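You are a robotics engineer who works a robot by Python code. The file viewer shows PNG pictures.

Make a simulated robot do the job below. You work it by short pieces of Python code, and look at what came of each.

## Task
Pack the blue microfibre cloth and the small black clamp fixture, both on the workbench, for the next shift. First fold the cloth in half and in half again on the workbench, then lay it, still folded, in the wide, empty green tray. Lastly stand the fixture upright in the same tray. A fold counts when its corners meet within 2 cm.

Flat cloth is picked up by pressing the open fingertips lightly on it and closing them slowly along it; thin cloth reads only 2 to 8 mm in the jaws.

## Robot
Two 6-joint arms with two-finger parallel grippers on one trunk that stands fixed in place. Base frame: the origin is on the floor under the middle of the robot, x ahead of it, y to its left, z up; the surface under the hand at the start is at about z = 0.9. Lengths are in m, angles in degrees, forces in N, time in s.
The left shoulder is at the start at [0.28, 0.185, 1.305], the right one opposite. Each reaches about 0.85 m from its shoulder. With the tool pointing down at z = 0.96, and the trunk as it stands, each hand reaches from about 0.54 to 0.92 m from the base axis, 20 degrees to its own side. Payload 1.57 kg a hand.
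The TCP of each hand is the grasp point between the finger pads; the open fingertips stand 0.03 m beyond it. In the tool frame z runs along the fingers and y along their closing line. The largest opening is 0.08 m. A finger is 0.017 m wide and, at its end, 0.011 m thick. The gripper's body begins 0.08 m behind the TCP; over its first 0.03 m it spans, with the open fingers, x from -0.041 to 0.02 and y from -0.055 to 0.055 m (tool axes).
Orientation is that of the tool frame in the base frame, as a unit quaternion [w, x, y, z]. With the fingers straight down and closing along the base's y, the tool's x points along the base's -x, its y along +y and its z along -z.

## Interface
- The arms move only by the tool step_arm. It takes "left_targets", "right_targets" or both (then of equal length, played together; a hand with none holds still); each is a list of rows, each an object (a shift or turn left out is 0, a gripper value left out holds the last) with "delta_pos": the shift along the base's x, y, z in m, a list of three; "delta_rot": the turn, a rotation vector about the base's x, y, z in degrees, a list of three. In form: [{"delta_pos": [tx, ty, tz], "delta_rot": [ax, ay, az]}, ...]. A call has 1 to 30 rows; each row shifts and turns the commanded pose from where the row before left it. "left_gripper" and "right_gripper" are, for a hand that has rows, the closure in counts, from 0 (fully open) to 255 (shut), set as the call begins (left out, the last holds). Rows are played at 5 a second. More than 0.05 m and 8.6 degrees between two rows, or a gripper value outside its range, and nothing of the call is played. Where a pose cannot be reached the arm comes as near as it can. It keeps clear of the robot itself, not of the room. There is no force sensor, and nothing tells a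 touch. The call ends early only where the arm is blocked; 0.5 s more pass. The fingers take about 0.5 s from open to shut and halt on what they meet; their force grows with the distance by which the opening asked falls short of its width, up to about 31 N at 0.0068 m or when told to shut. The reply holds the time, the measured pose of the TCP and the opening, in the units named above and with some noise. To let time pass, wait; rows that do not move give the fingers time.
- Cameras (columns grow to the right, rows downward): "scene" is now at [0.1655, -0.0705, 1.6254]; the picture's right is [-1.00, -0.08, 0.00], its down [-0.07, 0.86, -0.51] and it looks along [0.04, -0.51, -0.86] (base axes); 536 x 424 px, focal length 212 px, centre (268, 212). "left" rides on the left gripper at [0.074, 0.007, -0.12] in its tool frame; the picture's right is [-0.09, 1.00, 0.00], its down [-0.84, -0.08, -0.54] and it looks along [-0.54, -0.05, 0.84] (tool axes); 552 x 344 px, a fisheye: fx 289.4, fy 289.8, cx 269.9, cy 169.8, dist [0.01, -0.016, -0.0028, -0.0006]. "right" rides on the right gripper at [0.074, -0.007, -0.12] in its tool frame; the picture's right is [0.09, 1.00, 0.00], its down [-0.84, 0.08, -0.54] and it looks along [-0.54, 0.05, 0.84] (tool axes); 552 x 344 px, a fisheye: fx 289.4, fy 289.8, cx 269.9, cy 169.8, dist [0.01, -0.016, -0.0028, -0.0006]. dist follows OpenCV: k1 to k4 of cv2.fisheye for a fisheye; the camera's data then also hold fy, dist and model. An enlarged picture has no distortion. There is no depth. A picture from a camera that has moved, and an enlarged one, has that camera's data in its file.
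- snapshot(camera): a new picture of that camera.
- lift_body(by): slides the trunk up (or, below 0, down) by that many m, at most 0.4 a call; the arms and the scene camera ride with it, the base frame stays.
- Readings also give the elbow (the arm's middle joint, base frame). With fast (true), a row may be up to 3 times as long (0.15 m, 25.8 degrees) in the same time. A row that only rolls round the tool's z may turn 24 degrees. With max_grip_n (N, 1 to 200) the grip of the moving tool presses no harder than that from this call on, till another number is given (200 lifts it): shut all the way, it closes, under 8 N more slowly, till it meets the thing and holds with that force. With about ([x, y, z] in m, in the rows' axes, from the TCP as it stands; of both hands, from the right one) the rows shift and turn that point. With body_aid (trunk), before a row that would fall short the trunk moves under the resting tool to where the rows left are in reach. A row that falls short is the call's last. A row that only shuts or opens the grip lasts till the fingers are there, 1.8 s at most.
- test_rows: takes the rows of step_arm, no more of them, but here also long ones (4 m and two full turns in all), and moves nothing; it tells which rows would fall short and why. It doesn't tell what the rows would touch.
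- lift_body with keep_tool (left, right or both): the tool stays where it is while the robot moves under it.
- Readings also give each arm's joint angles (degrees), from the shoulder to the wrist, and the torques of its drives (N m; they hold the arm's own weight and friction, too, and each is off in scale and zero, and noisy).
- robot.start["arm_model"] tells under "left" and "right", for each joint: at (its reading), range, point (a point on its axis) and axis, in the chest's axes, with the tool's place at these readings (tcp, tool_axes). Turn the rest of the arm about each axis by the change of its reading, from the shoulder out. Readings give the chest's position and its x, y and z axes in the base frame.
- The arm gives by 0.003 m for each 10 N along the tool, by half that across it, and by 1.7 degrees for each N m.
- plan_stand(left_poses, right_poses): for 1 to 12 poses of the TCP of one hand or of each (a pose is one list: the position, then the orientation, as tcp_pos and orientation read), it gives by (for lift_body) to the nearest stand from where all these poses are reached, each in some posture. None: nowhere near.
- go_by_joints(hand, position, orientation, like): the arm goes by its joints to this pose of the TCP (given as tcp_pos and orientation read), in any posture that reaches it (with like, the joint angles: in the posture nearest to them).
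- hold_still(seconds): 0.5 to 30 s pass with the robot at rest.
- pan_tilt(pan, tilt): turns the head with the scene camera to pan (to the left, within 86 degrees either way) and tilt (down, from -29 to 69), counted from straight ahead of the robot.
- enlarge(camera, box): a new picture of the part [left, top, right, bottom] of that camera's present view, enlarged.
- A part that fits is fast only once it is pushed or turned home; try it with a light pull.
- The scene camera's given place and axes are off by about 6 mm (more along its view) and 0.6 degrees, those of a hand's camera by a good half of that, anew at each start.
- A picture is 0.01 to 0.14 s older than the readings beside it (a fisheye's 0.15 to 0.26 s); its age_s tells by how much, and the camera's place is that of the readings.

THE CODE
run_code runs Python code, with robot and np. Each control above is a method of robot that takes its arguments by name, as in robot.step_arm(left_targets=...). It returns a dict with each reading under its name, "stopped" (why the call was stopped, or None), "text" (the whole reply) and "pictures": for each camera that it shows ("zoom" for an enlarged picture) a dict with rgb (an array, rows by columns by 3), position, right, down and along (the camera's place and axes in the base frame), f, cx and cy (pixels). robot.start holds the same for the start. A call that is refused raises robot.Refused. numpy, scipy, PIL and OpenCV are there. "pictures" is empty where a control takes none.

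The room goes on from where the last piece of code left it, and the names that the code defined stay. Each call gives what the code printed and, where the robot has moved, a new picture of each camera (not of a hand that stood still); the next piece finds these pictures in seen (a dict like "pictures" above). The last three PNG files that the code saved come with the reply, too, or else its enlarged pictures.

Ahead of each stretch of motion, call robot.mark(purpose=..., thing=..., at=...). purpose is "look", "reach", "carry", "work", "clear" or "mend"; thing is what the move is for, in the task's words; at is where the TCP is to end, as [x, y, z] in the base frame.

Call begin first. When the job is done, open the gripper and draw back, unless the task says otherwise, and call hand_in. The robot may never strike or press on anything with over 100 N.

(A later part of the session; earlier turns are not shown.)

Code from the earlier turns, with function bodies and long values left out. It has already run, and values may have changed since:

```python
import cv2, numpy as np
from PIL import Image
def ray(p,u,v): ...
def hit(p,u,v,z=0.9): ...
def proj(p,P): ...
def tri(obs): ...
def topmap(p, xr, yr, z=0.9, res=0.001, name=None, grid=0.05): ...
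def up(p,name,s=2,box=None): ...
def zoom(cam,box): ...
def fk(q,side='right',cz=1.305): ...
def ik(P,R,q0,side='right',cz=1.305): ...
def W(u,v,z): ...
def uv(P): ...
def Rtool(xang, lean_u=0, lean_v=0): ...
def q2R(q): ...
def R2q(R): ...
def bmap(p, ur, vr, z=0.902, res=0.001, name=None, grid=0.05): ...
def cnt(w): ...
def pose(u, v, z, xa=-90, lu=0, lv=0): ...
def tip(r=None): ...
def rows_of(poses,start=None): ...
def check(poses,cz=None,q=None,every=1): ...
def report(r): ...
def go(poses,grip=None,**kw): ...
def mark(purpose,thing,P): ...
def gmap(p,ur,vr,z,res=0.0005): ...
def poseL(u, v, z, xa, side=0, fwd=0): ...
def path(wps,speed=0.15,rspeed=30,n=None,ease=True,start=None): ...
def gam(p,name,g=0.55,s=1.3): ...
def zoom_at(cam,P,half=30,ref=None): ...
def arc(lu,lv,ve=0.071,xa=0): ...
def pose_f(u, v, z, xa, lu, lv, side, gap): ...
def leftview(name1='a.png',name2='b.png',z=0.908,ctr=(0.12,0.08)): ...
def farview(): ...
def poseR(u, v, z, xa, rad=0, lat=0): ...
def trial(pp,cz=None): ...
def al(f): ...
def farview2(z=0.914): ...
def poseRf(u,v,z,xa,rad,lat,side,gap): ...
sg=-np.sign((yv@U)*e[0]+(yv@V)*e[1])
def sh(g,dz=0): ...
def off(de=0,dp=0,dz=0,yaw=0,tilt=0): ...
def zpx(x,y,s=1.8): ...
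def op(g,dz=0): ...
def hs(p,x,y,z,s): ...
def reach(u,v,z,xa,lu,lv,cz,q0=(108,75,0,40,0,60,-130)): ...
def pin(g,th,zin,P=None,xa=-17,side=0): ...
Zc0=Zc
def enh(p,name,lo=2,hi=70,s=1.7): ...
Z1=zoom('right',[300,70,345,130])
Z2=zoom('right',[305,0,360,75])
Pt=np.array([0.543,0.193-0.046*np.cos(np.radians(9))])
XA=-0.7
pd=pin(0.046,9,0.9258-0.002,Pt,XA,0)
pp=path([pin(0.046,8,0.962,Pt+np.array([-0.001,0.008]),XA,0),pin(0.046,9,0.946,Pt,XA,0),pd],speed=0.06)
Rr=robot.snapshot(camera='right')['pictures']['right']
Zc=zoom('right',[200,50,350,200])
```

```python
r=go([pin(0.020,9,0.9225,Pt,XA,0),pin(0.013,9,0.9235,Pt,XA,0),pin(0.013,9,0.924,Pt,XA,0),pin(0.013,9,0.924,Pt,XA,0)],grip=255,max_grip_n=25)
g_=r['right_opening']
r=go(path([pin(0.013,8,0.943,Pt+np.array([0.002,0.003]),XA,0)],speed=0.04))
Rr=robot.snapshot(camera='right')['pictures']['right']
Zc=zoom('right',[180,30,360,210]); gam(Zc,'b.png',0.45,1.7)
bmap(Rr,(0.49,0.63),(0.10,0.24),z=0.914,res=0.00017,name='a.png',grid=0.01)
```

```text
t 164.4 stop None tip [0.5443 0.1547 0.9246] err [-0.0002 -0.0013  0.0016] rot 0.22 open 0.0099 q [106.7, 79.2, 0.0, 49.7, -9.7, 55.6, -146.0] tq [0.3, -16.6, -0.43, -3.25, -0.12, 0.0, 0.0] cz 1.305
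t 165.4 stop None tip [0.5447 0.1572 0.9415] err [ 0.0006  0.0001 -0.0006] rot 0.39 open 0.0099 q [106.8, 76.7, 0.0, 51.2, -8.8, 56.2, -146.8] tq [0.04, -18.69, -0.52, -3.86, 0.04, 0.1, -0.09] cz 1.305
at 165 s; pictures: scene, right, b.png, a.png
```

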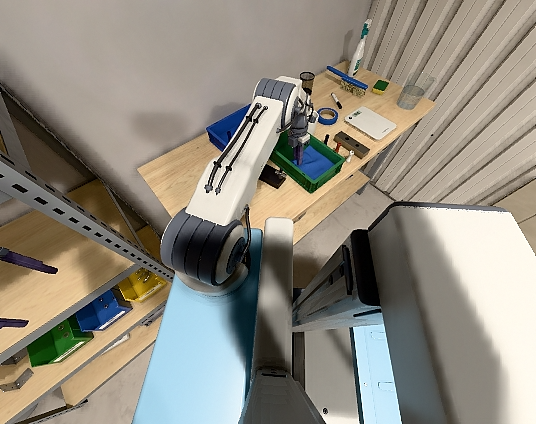

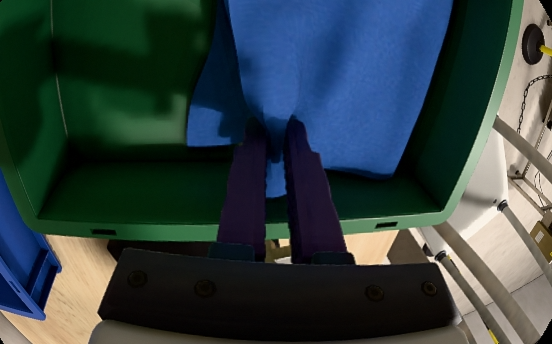

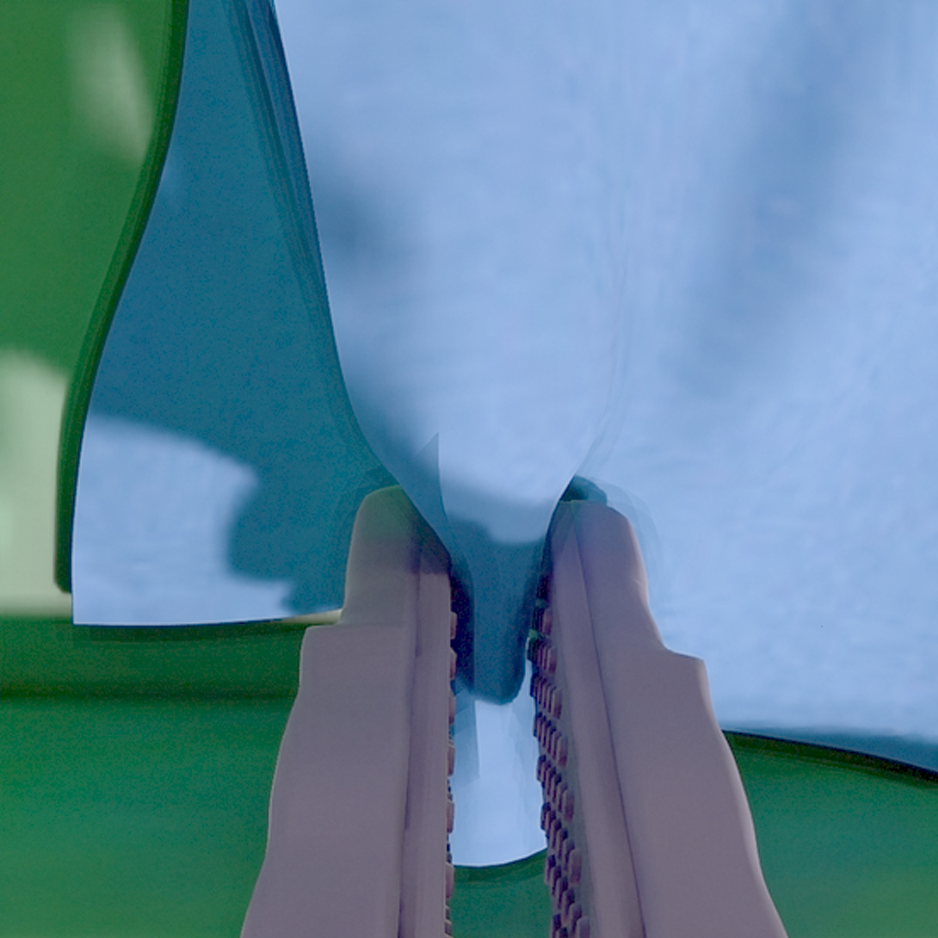

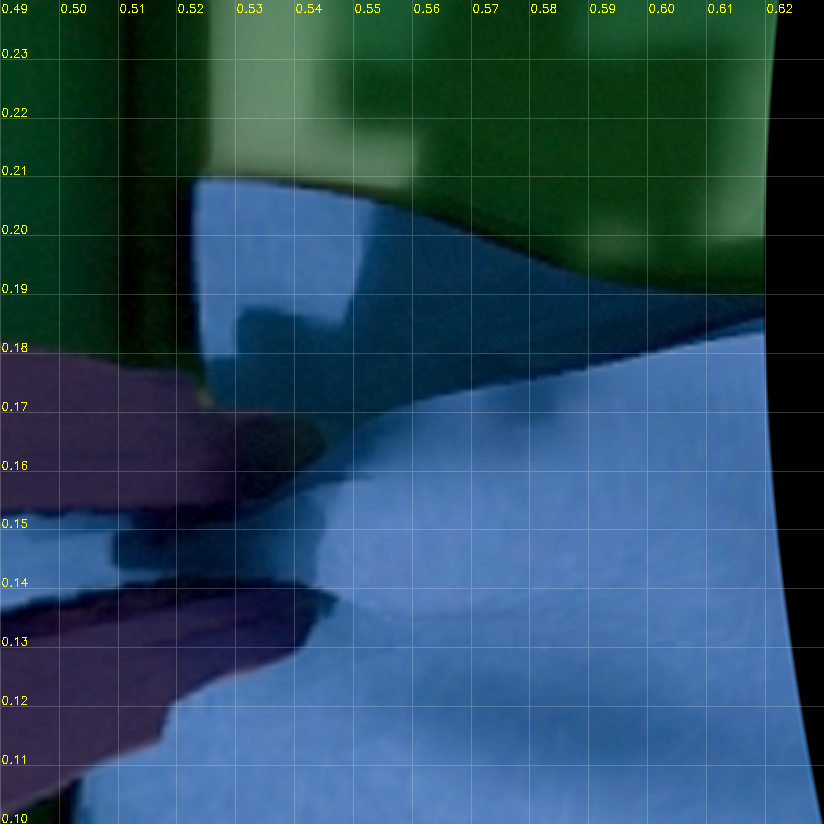

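```python
mark('mend','blue microfibre cloth',pin(0.013,8,0.927,Pt+np.array([0.006,0.022]),XA,0)[0])
r=go(path([pin(0.013,8,0.945,Pt+np.array([0.005,0.012]),XA,0),pin(0.013,8,0.935,Pt+np.array([0.006,0.020]),XA,0)],speed=0.03))
Rr=robot.snapshot(camera='right')['pictures']['right']
Zc=zoom('right',[180,30,360,210]); gam(Zc,'b.png',0.45,1.7)
bmap(Rr,(0.49,0.65),(0.02,0.24),z=0.914,res=0.00024,name='a.png',grid=0.01)
# finger thickness along its length
Pm=np.array(r['right_tcp_pos']); Rm=q2R(r['right_orientation'])
def onface(p,x,y,xf=0.0085):
    o=(np.array(p['position'])-Pm)@Rm; d=ray(p,x,y)@Rm; return o+d*(xf-o[0])/d[0]
print(Zc['rgb'].shape)
gam(Rr,'c.png',0.4,1.8)
```

```text
t 166.7 stop None tip [0.5495 0.1721 0.9352] err [-0.0015  0.001   0.0011] rot 0.39 open 0.0099 q [105.5, 81.0, 0.0, 43.1, -8.4, 60.2, -146.3] tq [-0.22, -17.88, -0.42, -5.05, 0.0, -0.02, -0.01] cz 1.305
(552, 552, 3)
at 167 s; pictures: scene, right, b.png, a.png, c.png
```

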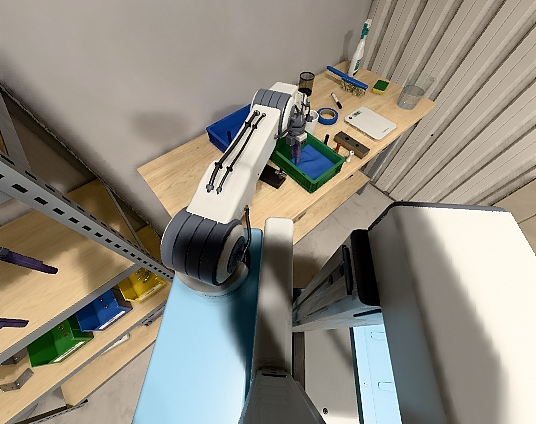

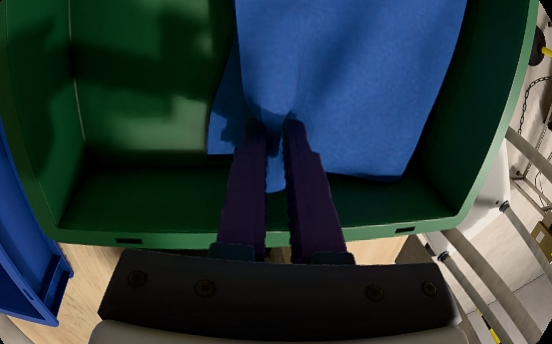

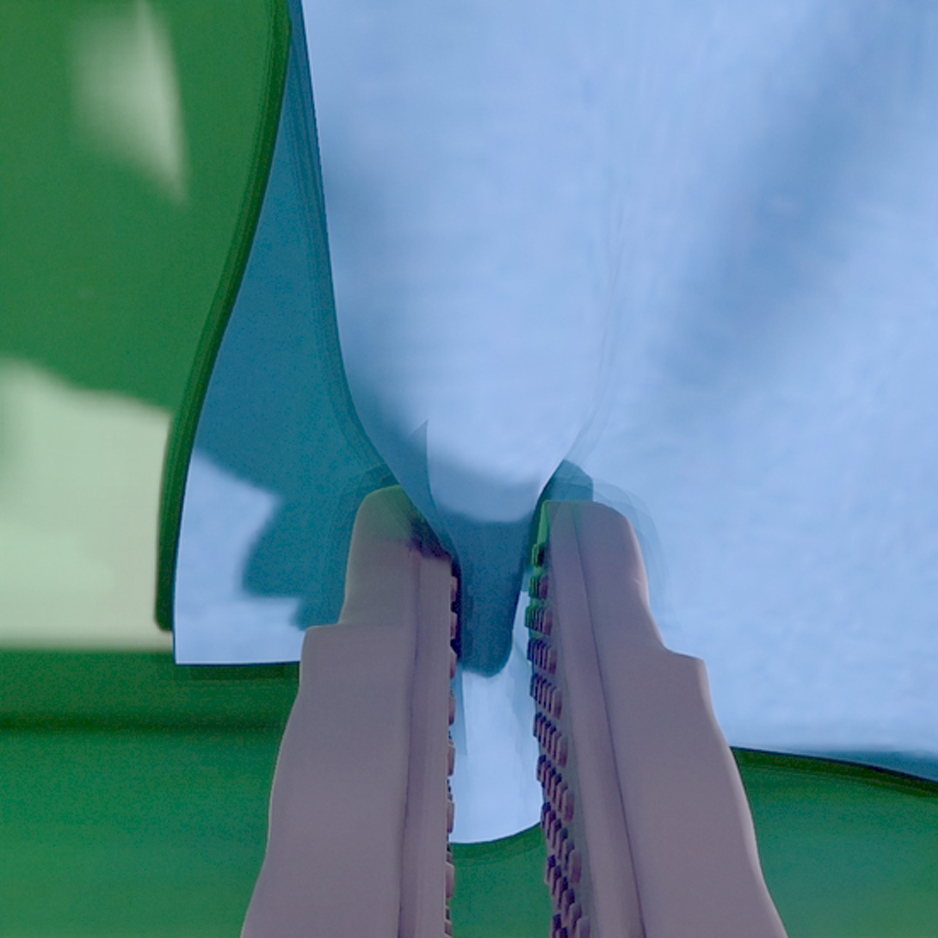

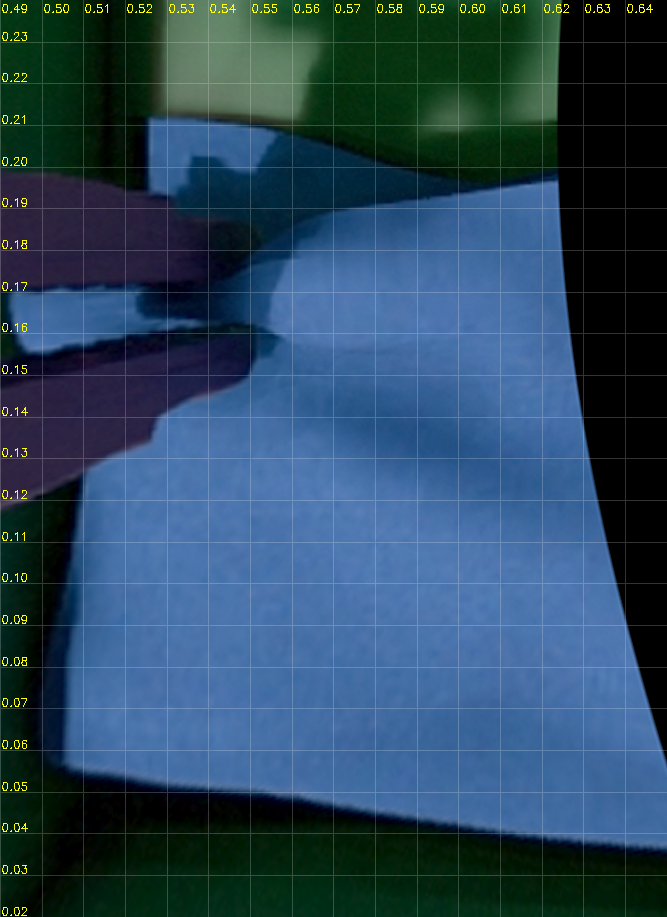

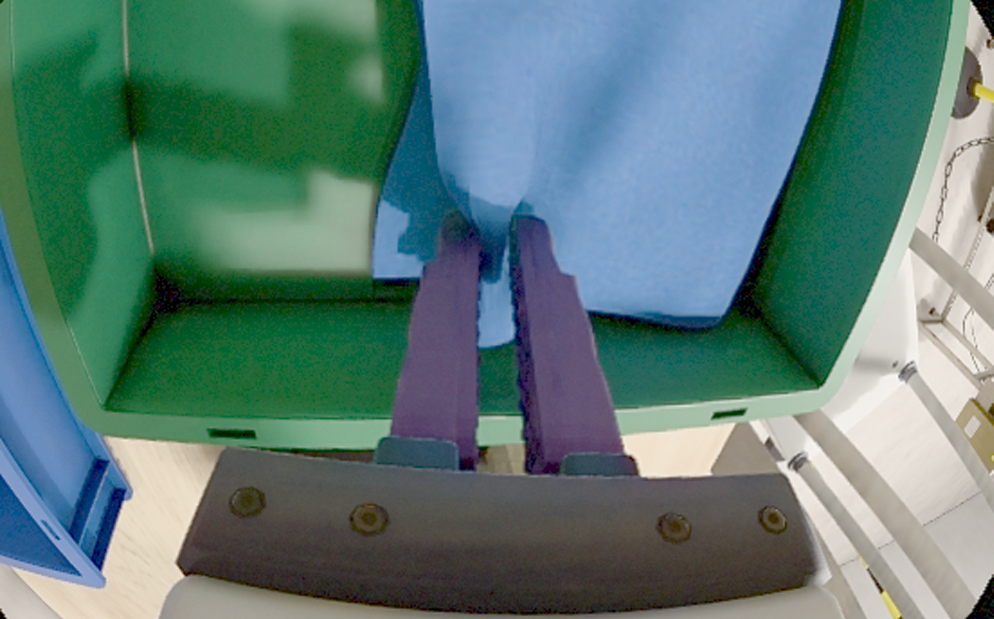

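```python
r=go(path([pin(0.013,8,0.928,Pt+np.array([0.008,0.025]),XA,0),pin(0.013,9,0.9205,Pt+np.array([0.008,0.025]),XA,0)],speed=0.03))
Rr=robot.snapshot(camera='right')['pictures']['right']
bmap(Rr,(0.49,0.65),(0.02,0.24),z=0.914,res=0.00024,name='a.png',grid=0.01)
Zc=zoom('right',[180,30,360,210]); gam(Zc,'b.png',0.45,1.7)
```

```text
t 167.9 stop None tip [0.5507 0.1794 0.9227] err [0.0006 0.     0.0032] rot 0.15 open 0.0099 q [104.9, 85.3, 0.0, 36.1, -8.8, 63.2, -145.8] tq [-0.39, -16.79, -0.47, -4.52, -0.09, -0.06, 0.01] cz 1.3051
at 168 s; pictures: scene, right, a.png, b.png
```

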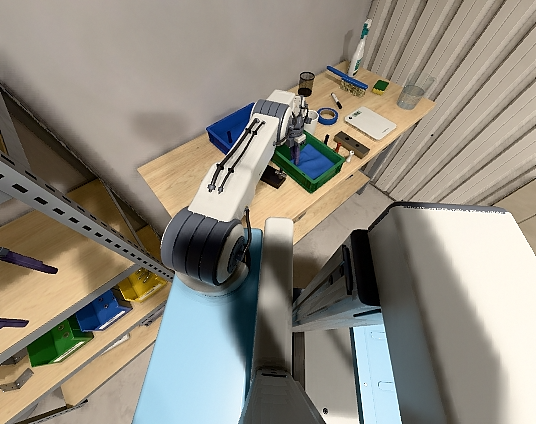

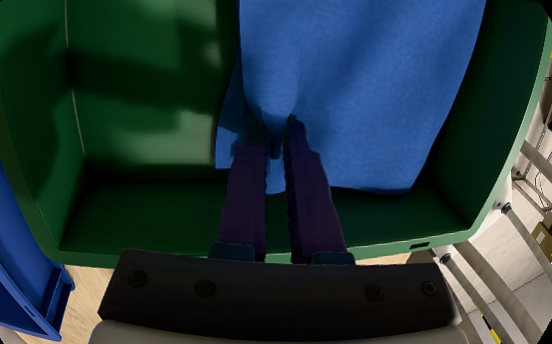

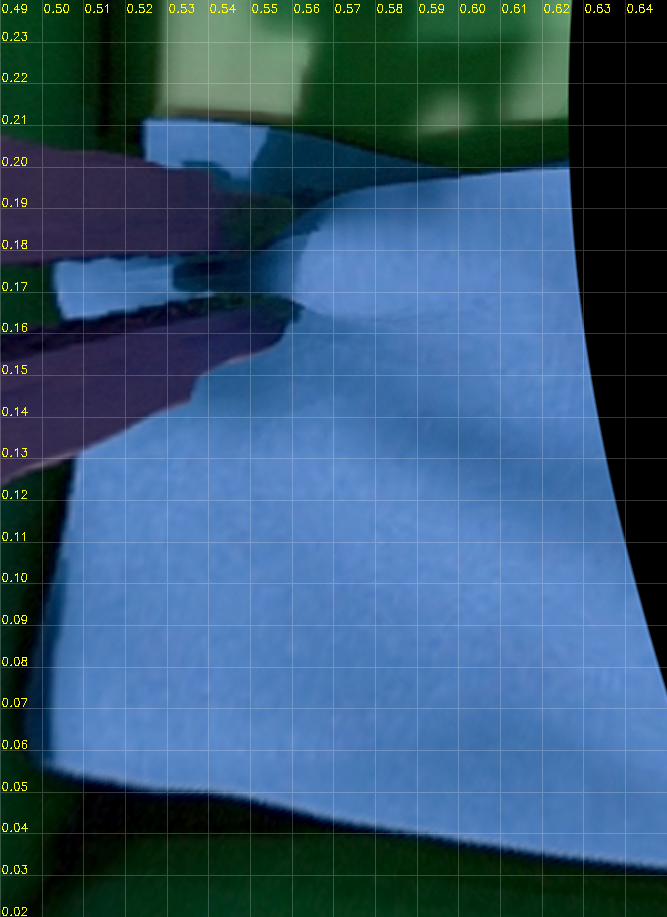

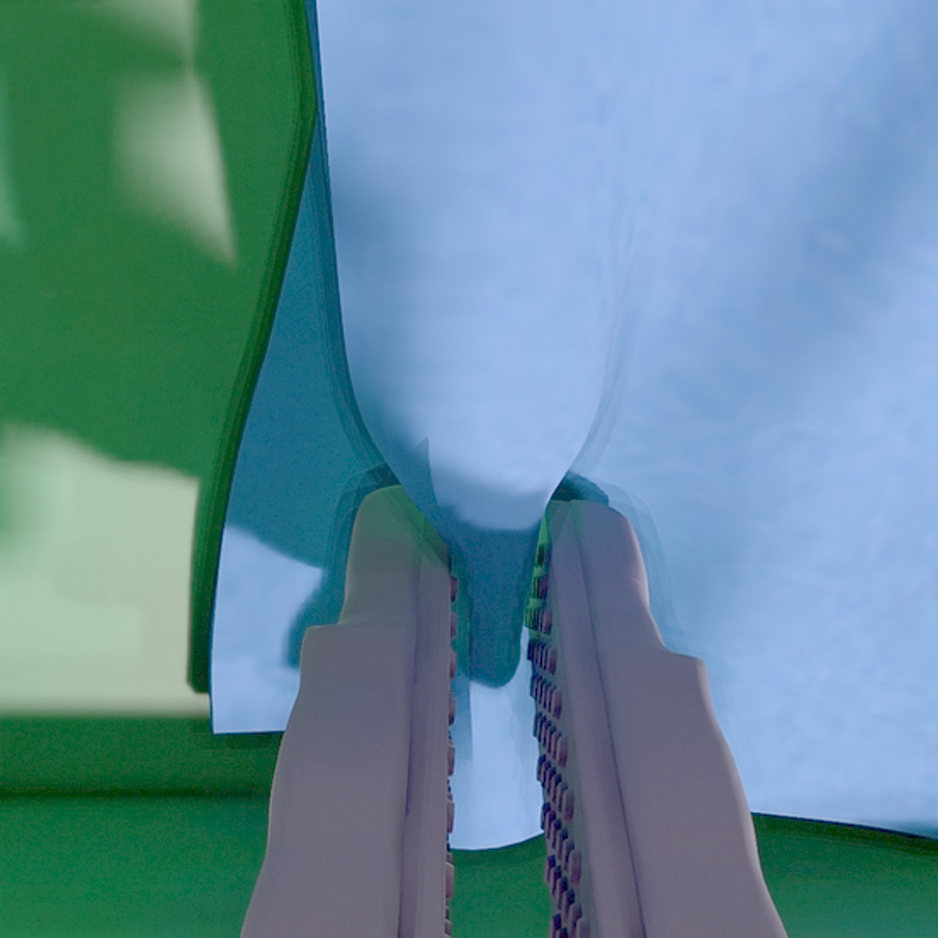

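```python
mark('mend','blue microfibre cloth',pin(0.013,9,0.9185,Pt+np.array([0.005,0.010]),XA,0)[0])
r=go(path([pin(0.013,9,0.9185,Pt+np.array([0.0075,0.023]),XA,0),pin(0.013,9,0.9185,Pt+np.array([0.005,0.010]),XA,0)],speed=0.02))
Rr=robot.snapshot(camera='right')['pictures']['right']
bmap(Rr,(0.49,0.65),(0.02,0.24),z=0.914,res=0.00024,name='a.png',grid=0.01)
Zc=zoom('right',[180,30,360,210]); gam(Zc,'b.png',0.45,1.7)
```

```text
t 169.2 stop None tip [0.5499 0.1672 0.921 ] err [ 0.0011 -0.0035  0.0035] rot 0.27 open 0.0098 q [105.9, 82.4, 0.0, 43.0, -9.2, 59.0, -146.0] tq [1.37, -15.93, -0.43, -2.89, -0.2, 0.03, -0.11] cz 1.305
at 169 s; pictures: scene, right, a.png, b.png
```

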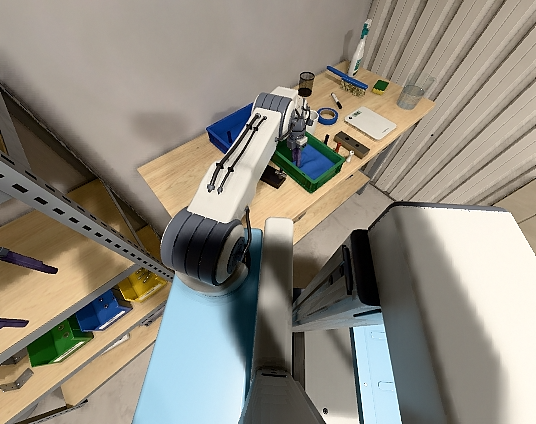

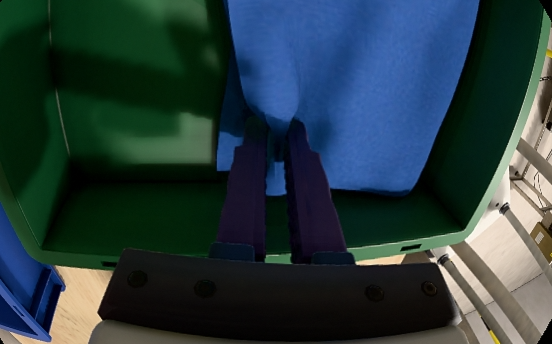

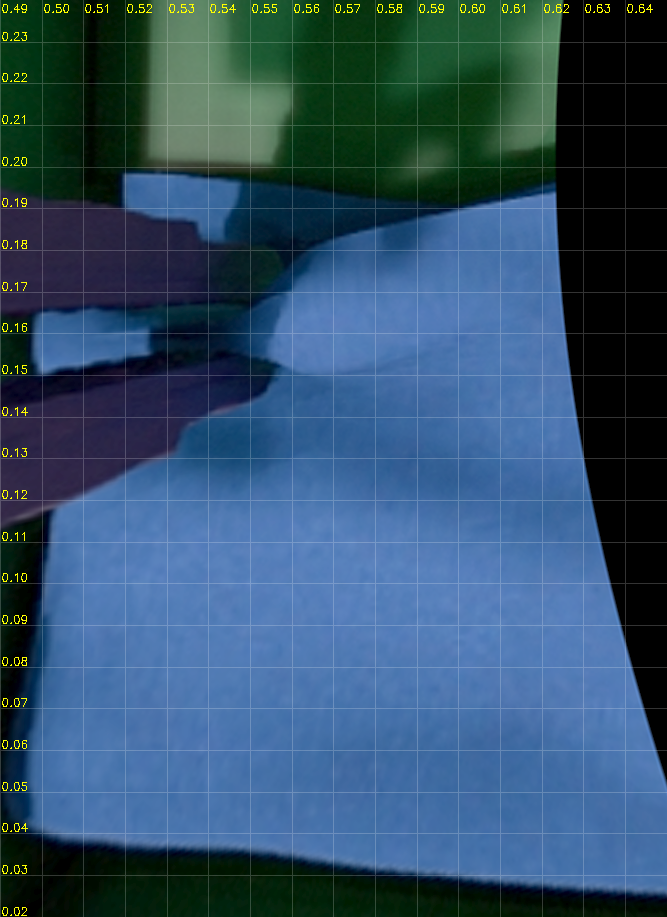

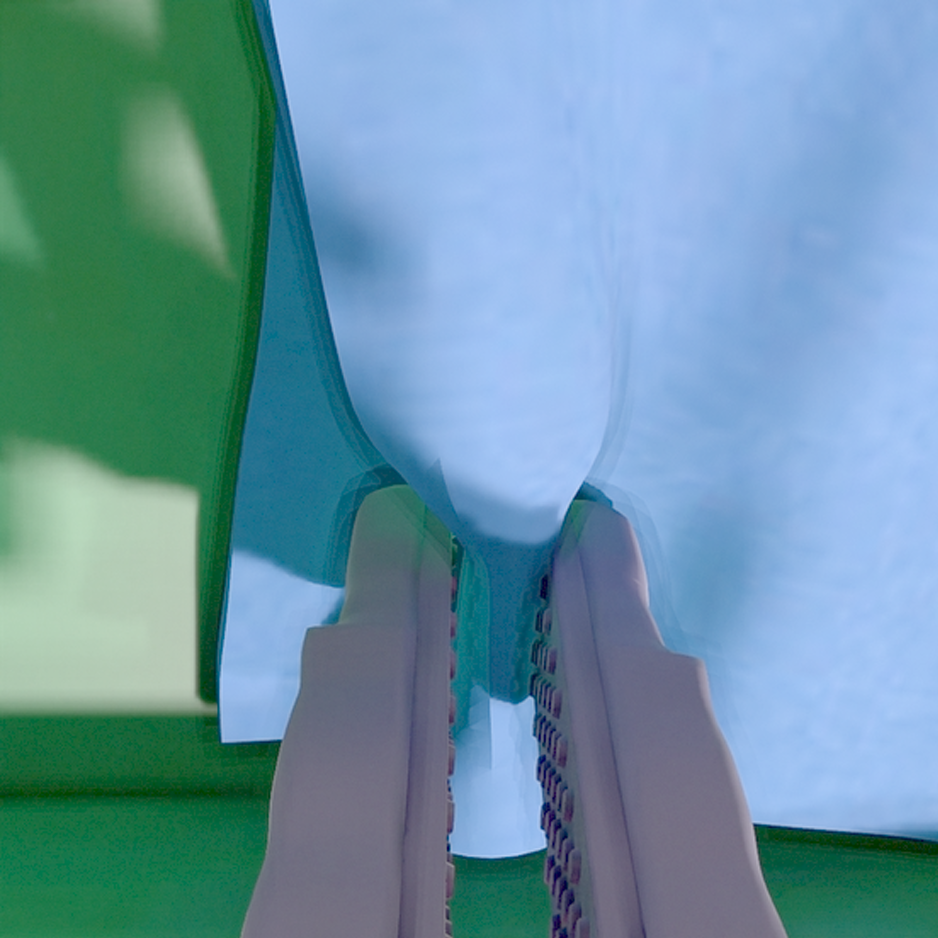

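```python
Pq=Pt+np.array([0.006,0.0125])
mark('clear','blue microfibre cloth',pin(0.058,8,0.927,Pq,XA,0)[0])
r=go([pin(0.022,9,0.9225,Pq,XA,0),pin(0.03,9,0.924,Pq,XA,0)],grip=cnt(0.03))
r=go([pin(0.046,8,0.926,Pq,XA,0),pin(0.058,8,0.927,Pq,XA,0),pin(0.058,8,0.927,Pq,XA,0)],grip=cnt(0.058))
Rr=robot.snapshot(camera='right')['pictures']['right']
bmap(Rr,(0.49,0.65),(0.02,0.24),z=0.922,res=0.00024,name='a.png',grid=0.01)
Zc=zoom('right',[215,100,325,210]); gam(Zc,'b.png',0.45,1.7); enh(Zc,'c.png'); Zc1=Zc
```

```text
t 170.5 stop None tip [0.5494 0.1755 0.9228] err [ 0.0004 -0.0005  0.0011] rot 0.22 open 0.0279 q [105.1, 83.6, 0.0, 40.0, -9.2, 61.0, -145.5] tq [-0.07, -17.5, -0.64, -4.63, 0.08, 0.02, -0.1] cz 1.305
t 171.3 stop None tip [0.5497 0.1886 0.9242] err [-0.0004 -0.0002  0.0012] rot 0.07 open 0.0578 q [104.4, 85.5, 0.0, 35.3, -7.7, 63.7, -146.0] tq [-0.52, -17.96, -0.56, -5.06, 0.08, 0.06, 0.0] cz 1.305
at 171 s; pictures: scene, right, a.png, b.png, c.png
```

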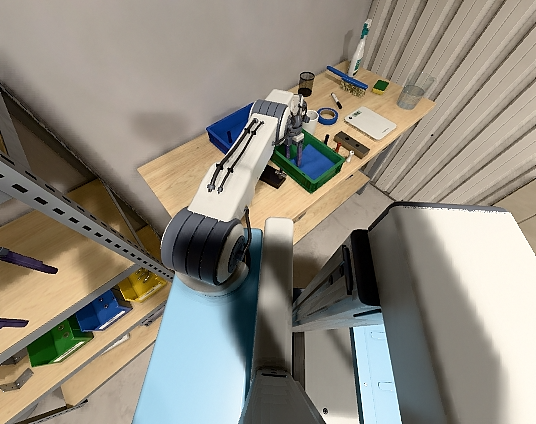

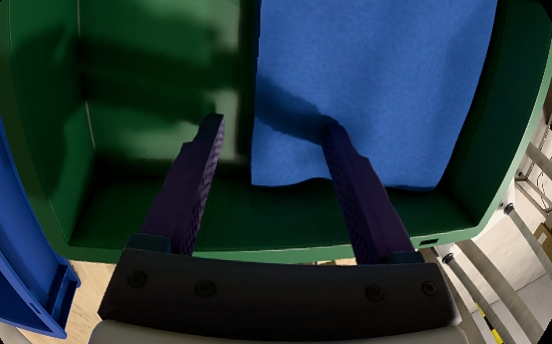

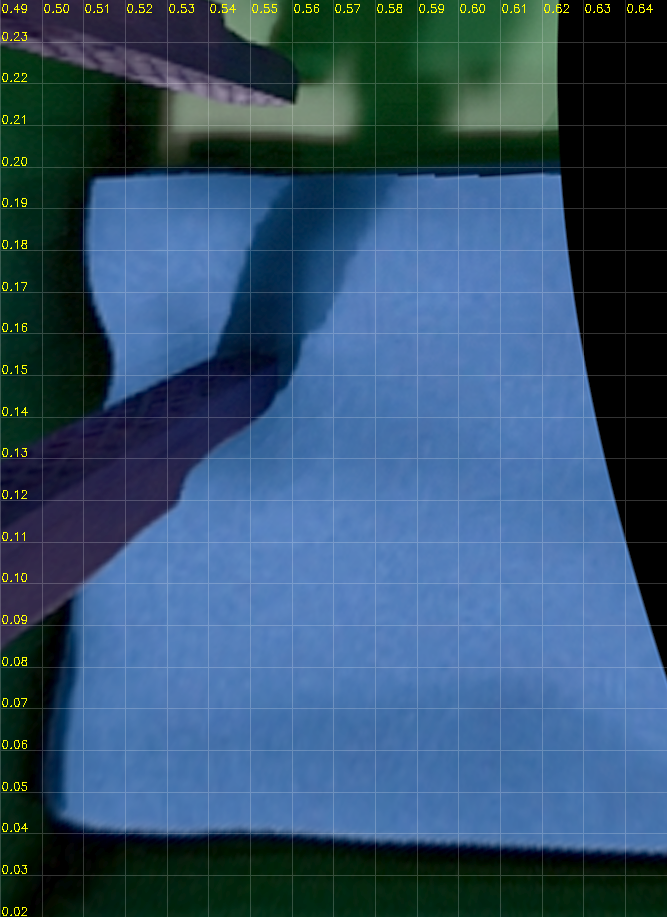

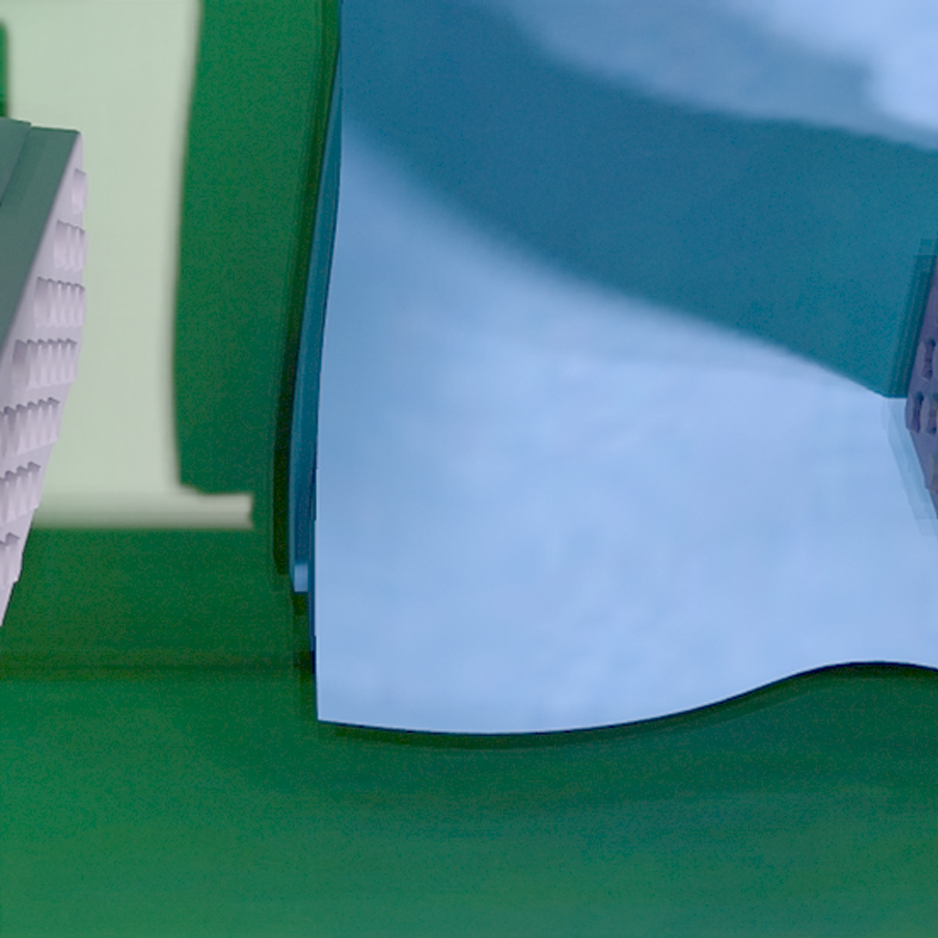

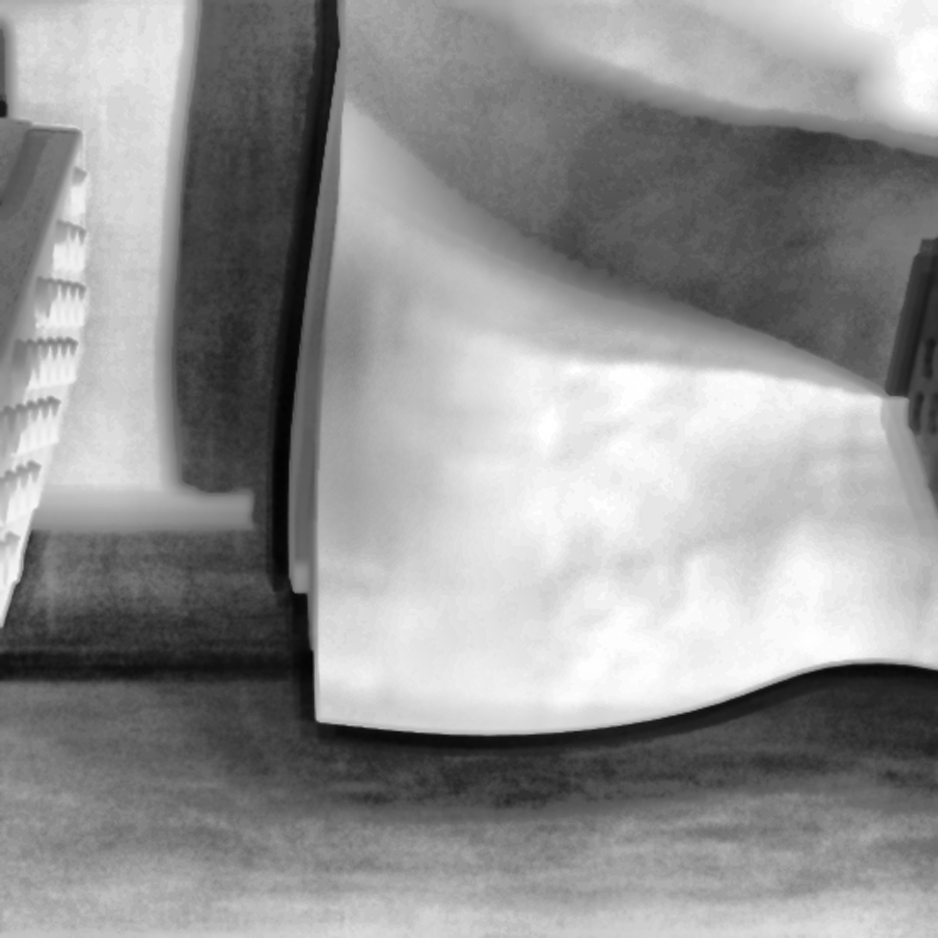

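```python
for n,pt,z in (('B',(295,592),0.914),('A',(318,721),0.932)): print(n,uv(hit(Zc1,pt[0]/1.7,pt[1]/1.7,z)))
for lu in (-10,-12,-14):
    print(lu,[reach(0.588,0.247,z,-0.7,lu,0,1.305) for z in (0.92,1.01)])
a=np.radians(103.7); ax=np.array([np.cos(a),np.sin(a)])
for z in (0.911,1.02):
    P,R=poseL(0.4236,0.2078,z,-76.3,13,0); q,er,an=ik(P,R,[98,65,0,70,-10,45,-68]); print(q.round(0),er,an,'wrist dir',(uv(P)-uv(P+0.03*R[:,2])).round(4))
# finger thickness
Pm=np.array(r['right_tcp_pos']); Rm=q2R(r['right_orientation'])
Zg=zoom('right',[130,100,240,270]); gam(Zg,'a.png',0.4,1.7)
Zh=zoom('right',[310,100,430,280]); gam(Zh,'b.png',0.4,1.7)
for zt in (0.03,0.0,-0.02,-0.04,-0.06):
    print(zt,[ (proj(Zg,Pm+Rm@np.array([0.0085,-sg*(0.0289+t),zt]))*1.7).round(0).tolist() for t in (0,0.011,0.015,0.02)])
```

```text
B [0.5187 0.198  0.914 ]
A [0.5192 0.1978 0.932 ]
-10 [(array([ 102.,   90.,    0.,   26.,   -6.,   56., -144.]), np.float64(0.0), np.float64(0.0), 0.62), (array([ 102.,   75.,    0.,   40.,   -6.,   56., -144.]), np.float64(0.0), np.float64(0.0), 0.607)]
-12 [(array([ 102.,   87.,    0.,   34.,   -8.,   49., -142.]), np.float64(0.0), np.float64(0.0), 0.613), (array([ 102.,   73.,    0.,   45.,   -8.,   52., -143.]), np.float64(0.0), np.float64(0.0), 0.6)]
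-14 [(array([ 101.,   84.,    0.,   40.,  -11.,   44., -140.]), np.float64(0.0), np.float64(0.0), 0.606), (array([ 101.,   71.,    0.,   50.,  -10.,   48., -141.]), np.float64(0.0), np.float64(0.0), 0.593)]
[ 93.  70.   0.  77. -18.  40. -48.] 1.5944364291470363e-16 2.66708852409501e-14 wrist dir [-0.0016  0.0066  0.0292]
[ 93.  55.   0.  84. -15.  48. -51.] 1.1102230246251565e-16 1.817473902318361e-14 wrist dir [-0.0016  0.0066  0.0292]
0.03 [[[681.0, 113.0]], [[583.0, 104.0]], [[547.0, 101.0]], [[503.0, 97.0]]]
0.0 [[[634.0, 234.0]], [[518.0, 225.0]], [[476.0, 221.0]], [[422.0, 217.0]]]
-0.02 [[[592.0, 343.0]], [[459.0, 333.0]], [[411.0, 329.0]], [[350.0, 325.0]]]
-0.04 [[[536.0, 489.0]], [[381.0, 477.0]], [[324.0, 473.0]], [[253.0, 468.0]]]
-0.06 [[[459.0, 691.0]], [[272.0, 679.0]], [[204.0, 674.0]], [[118.0, 669.0]]]
at 171 s; pictures: a.png, b.png
```

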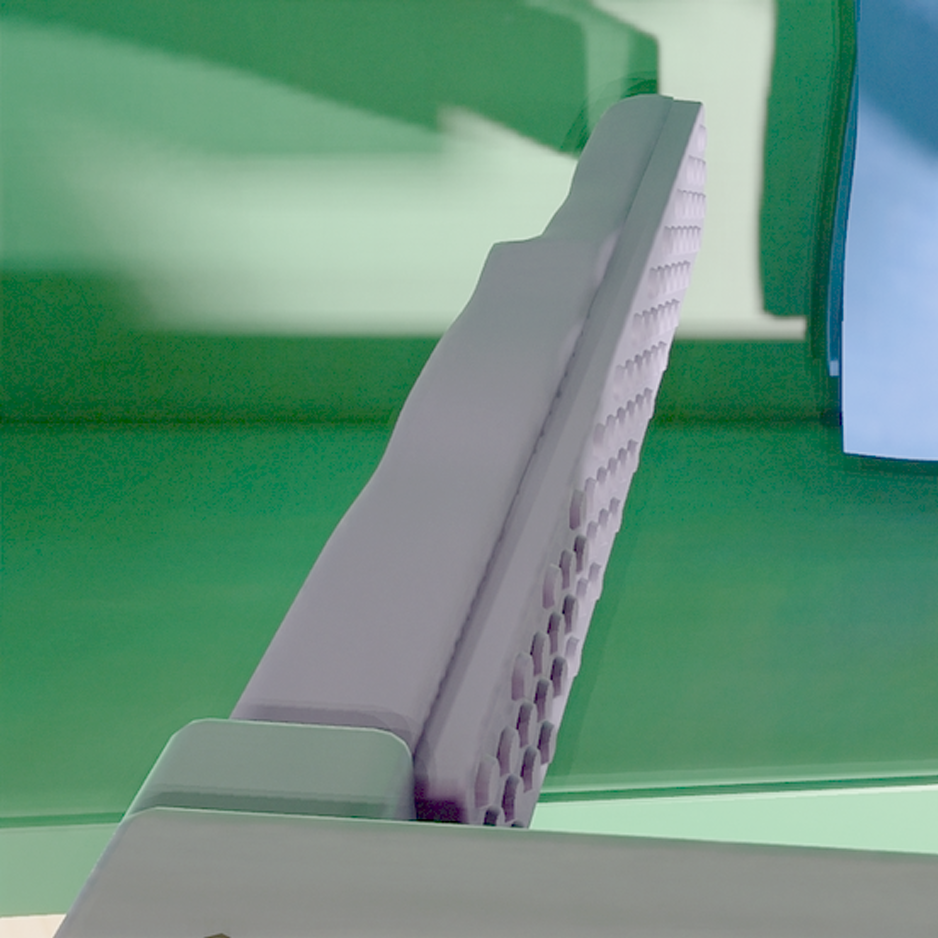

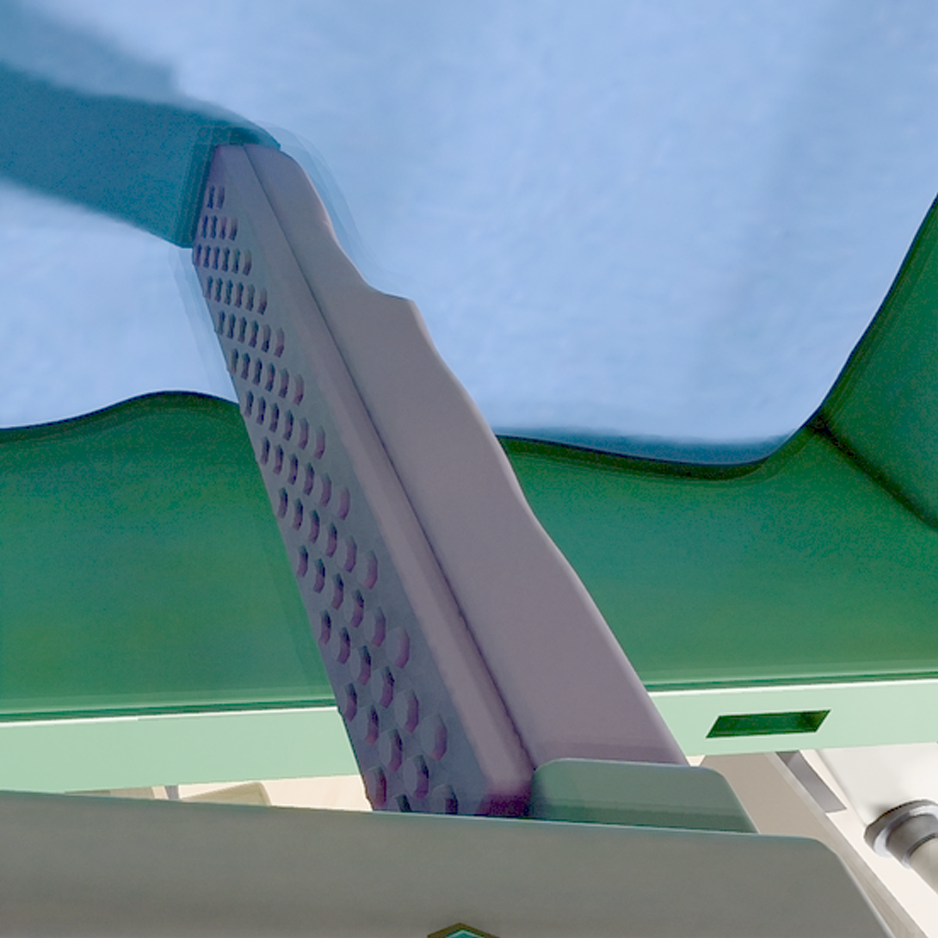

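```python
mark('clear','blue microfibre cloth',poseL(0.548,0.19,0.975,-2,1,-6)[0])
r=go(path([poseL(0.549,0.1895,0.945,-0.7,0,-7.5),poseL(0.547,0.191,0.978,-3,1,-6)],speed=0.10))
Rr=robot.snapshot(camera='right')['pictures']['right']
Zc=zoom('right',[215,40,345,170]); gam(Zc,'c.png',0.45,1.5)
FT=np.array([0.4245,0.2039])
pp=path([poseL(0.530,0.195,1.018,-18,4,-4),poseL(0.47,0.20,1.035,-52,9,-1),poseL(FT[0],FT[1],1.015,-76.3,13,0)],speed=0.12,rspeed=38); check(pp,every=3)
mark('reach','small black clamp fixture',poseL(FT[0],FT[1],0.911,-76.3,13,0)[0])
r=go(pp,grip=0)
Rr=robot.snapshot(camera='right')['pictures']['right']; gam(Rr,'a.png',0.45,1.8)
bmap(Rr,(0.35,0.52),(0.10,0.31),z=0.929,res=0.00022,name='b.png',grid=0.01); print(uv(np.array(Rr['position'])))
```

```text
t 172.7 stop None tip [0.5489 0.1904 0.9792] err [-0.0017 -0.0008  0.0012] rot 0.26 open 0.0578 q [104.7, 74.2, 0.0, 48.5, -6.6, 59.6, -144.2] tq [0.02, -17.83, -0.36, -4.89, 0.06, 0.06, 0.0] cz 1.305
0 tip [0.543 0.192 0.991] q [ 104.   71.    0.   52.   -6.   58. -140.] err 0.0 0.0 elb [0.31 0.09 1.38]
3 tip [0.522 0.196 1.023] q [ 103.   62.    0.   65.   -8.   53. -120.] err 0.0 0.0 elb [0.29 0.09 1.43]
6 tip [0.478 0.199 1.035] q [ 99.  55.   0.  79. -12.  47. -89.] err 0.0 0.0 elb [0.27 0.1  1.46]
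9 tip [0.441 0.202 1.026] q [ 95.  54.   0.  83. -15.  47. -62.] err 0.0 0.0 elb [0.25 0.11 1.47]
11 tip [0.424 0.204 1.015] q [ 93.  55.   0.  84. -16.  47. -51.] err 0.0 0.0 elb [0.25 0.12 1.46]
t 175.6 stop None tip [0.4242 0.2036 1.0147] err [ 0.0001  0.0004 -0.0003] rot 0.23 open 0.0796 q [93.0, 55.2, 0.0, 84.4, -16.0, 47.5, -51.2] tq [0.05, -15.11, -0.51, -3.7, 0.04, 0.15, 0.01] cz 1.305
[0.4403 0.1697 1.1783]
at 176 s; pictures: scene, right, c.png, a.png, b.png
```

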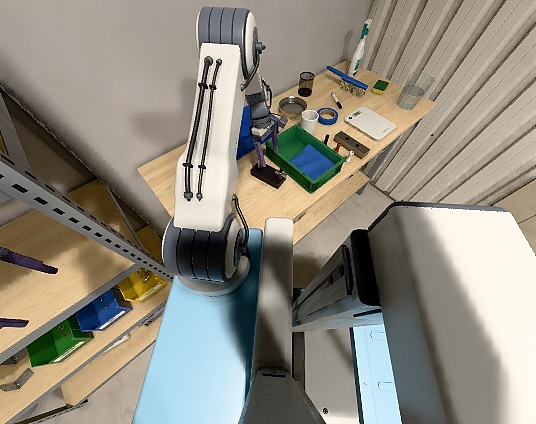

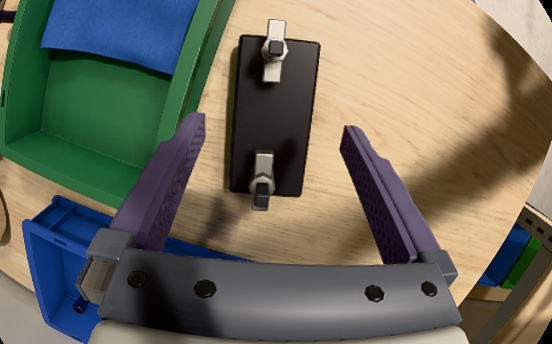

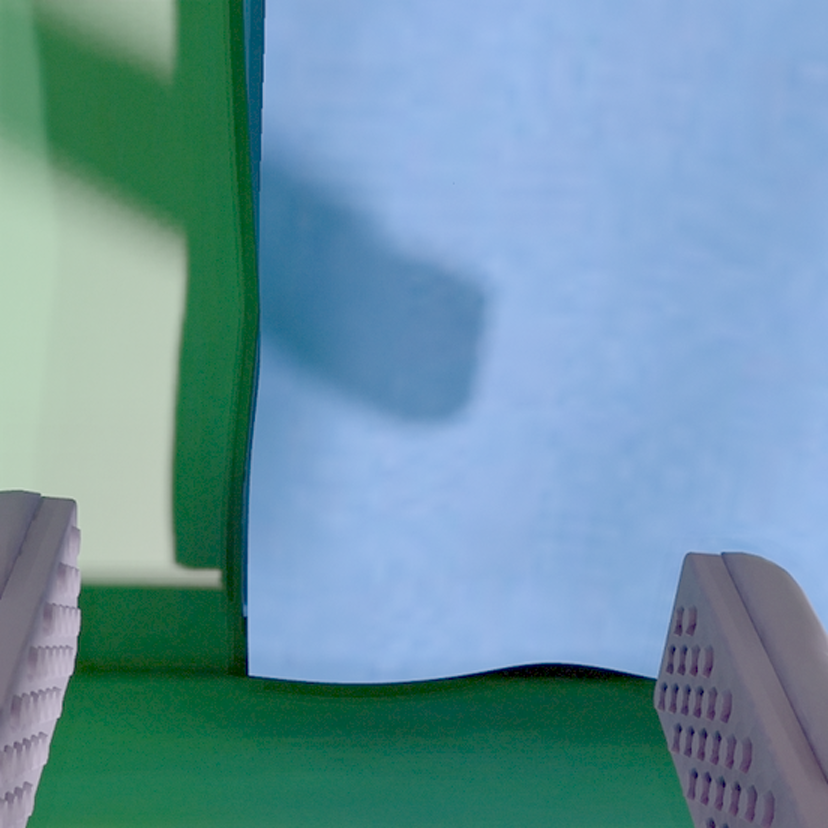

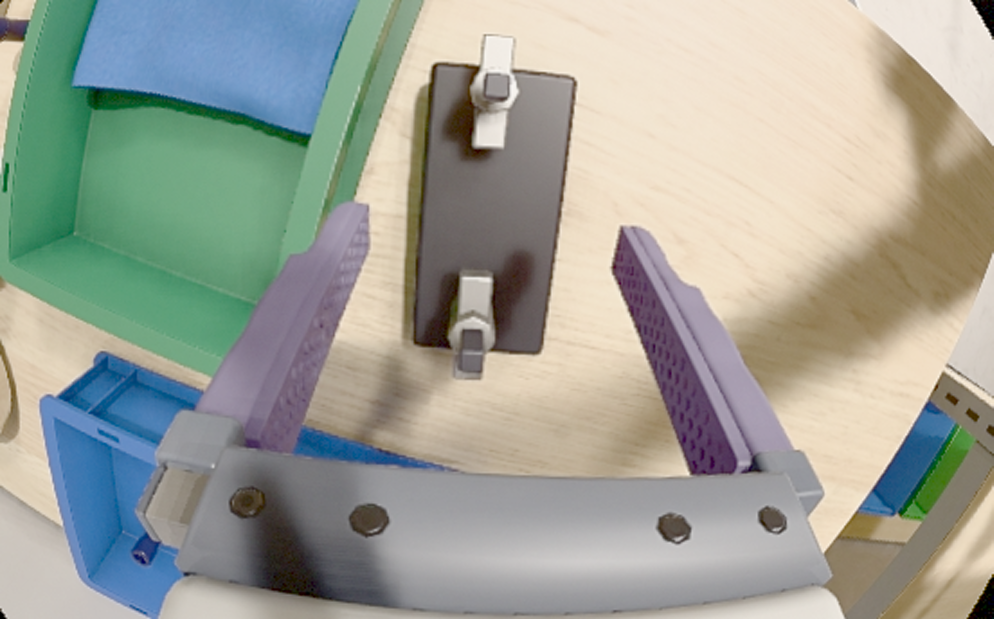

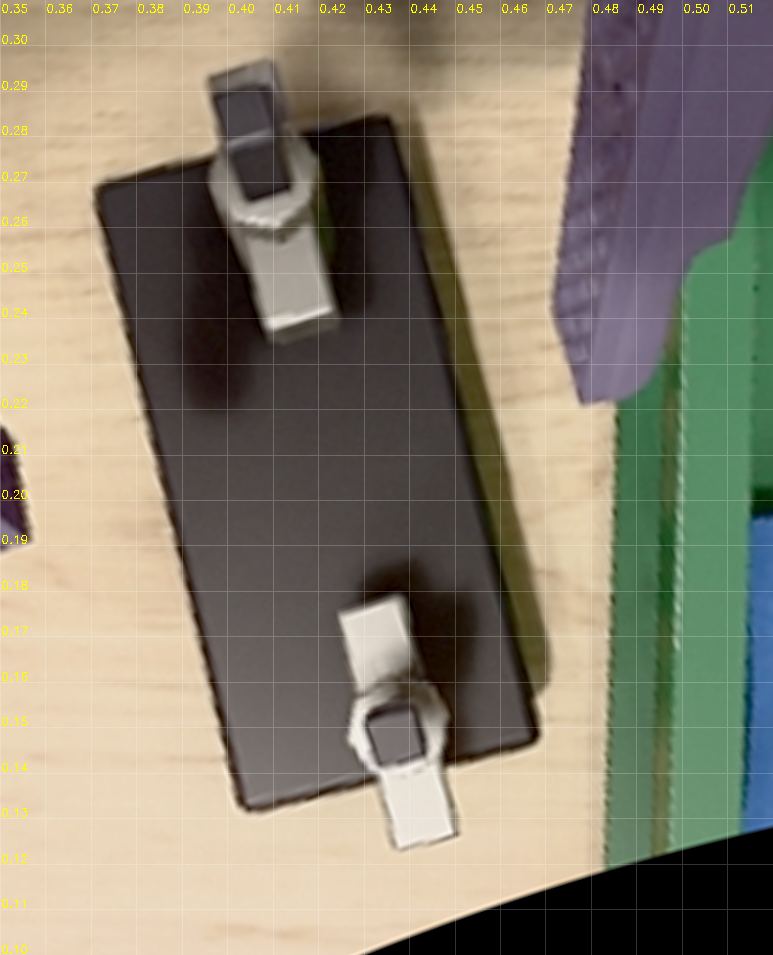

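```python
Zm=zoom('right',[25,20,95,80]); gam(Zm,'c.png',0.5,1.5); ZmM=Zm
FT=np.array([0.4233,0.2042])
r=go(path([poseL(FT[0],FT[1],0.942,-76.5,13,0)],speed=0.10))
Rr=robot.snapshot(camera='right')['pictures']['right']; gam(Rr,'a.png',0.45,1.8)
bmap(Rr,(0.35,0.50),(0.13,0.28),z=0.933,res=0.00017,name='b.png',grid=0.01)
Pm=np.array(r['right_tcp_pos']); Rm=q2R(r['right_orientation'])
print([uv(Pm+Rm@np.array([0.0085,s*0.0398,0.03])).round(4) for s in (-1,1)],[(proj(Rr,Pm+Rm@np.array([0.0085,s*0.0398,0.03]))*1.8).round(0) for s in (-1,1)])
```

```text
t 177.1 stop None tip [0.4228 0.2045 0.9448] err [0.0007 0.0002 0.0028] rot 0.37 open 0.0796 q [92.9, 64.6, 0.0, 81.2, -17.7, 41.6, -48.5] tq [0.13, -15.97, -0.39, -3.28, -0.13, 0.02, -0.01] cz 1.305
[array([0.4634, 0.2059, 0.9468]), array([0.3861, 0.1869, 0.9467])] [array([[365., 210.]]), array([[614., 231.]])]
at 177 s; pictures: scene, right, c.png, a.png, b.png
```

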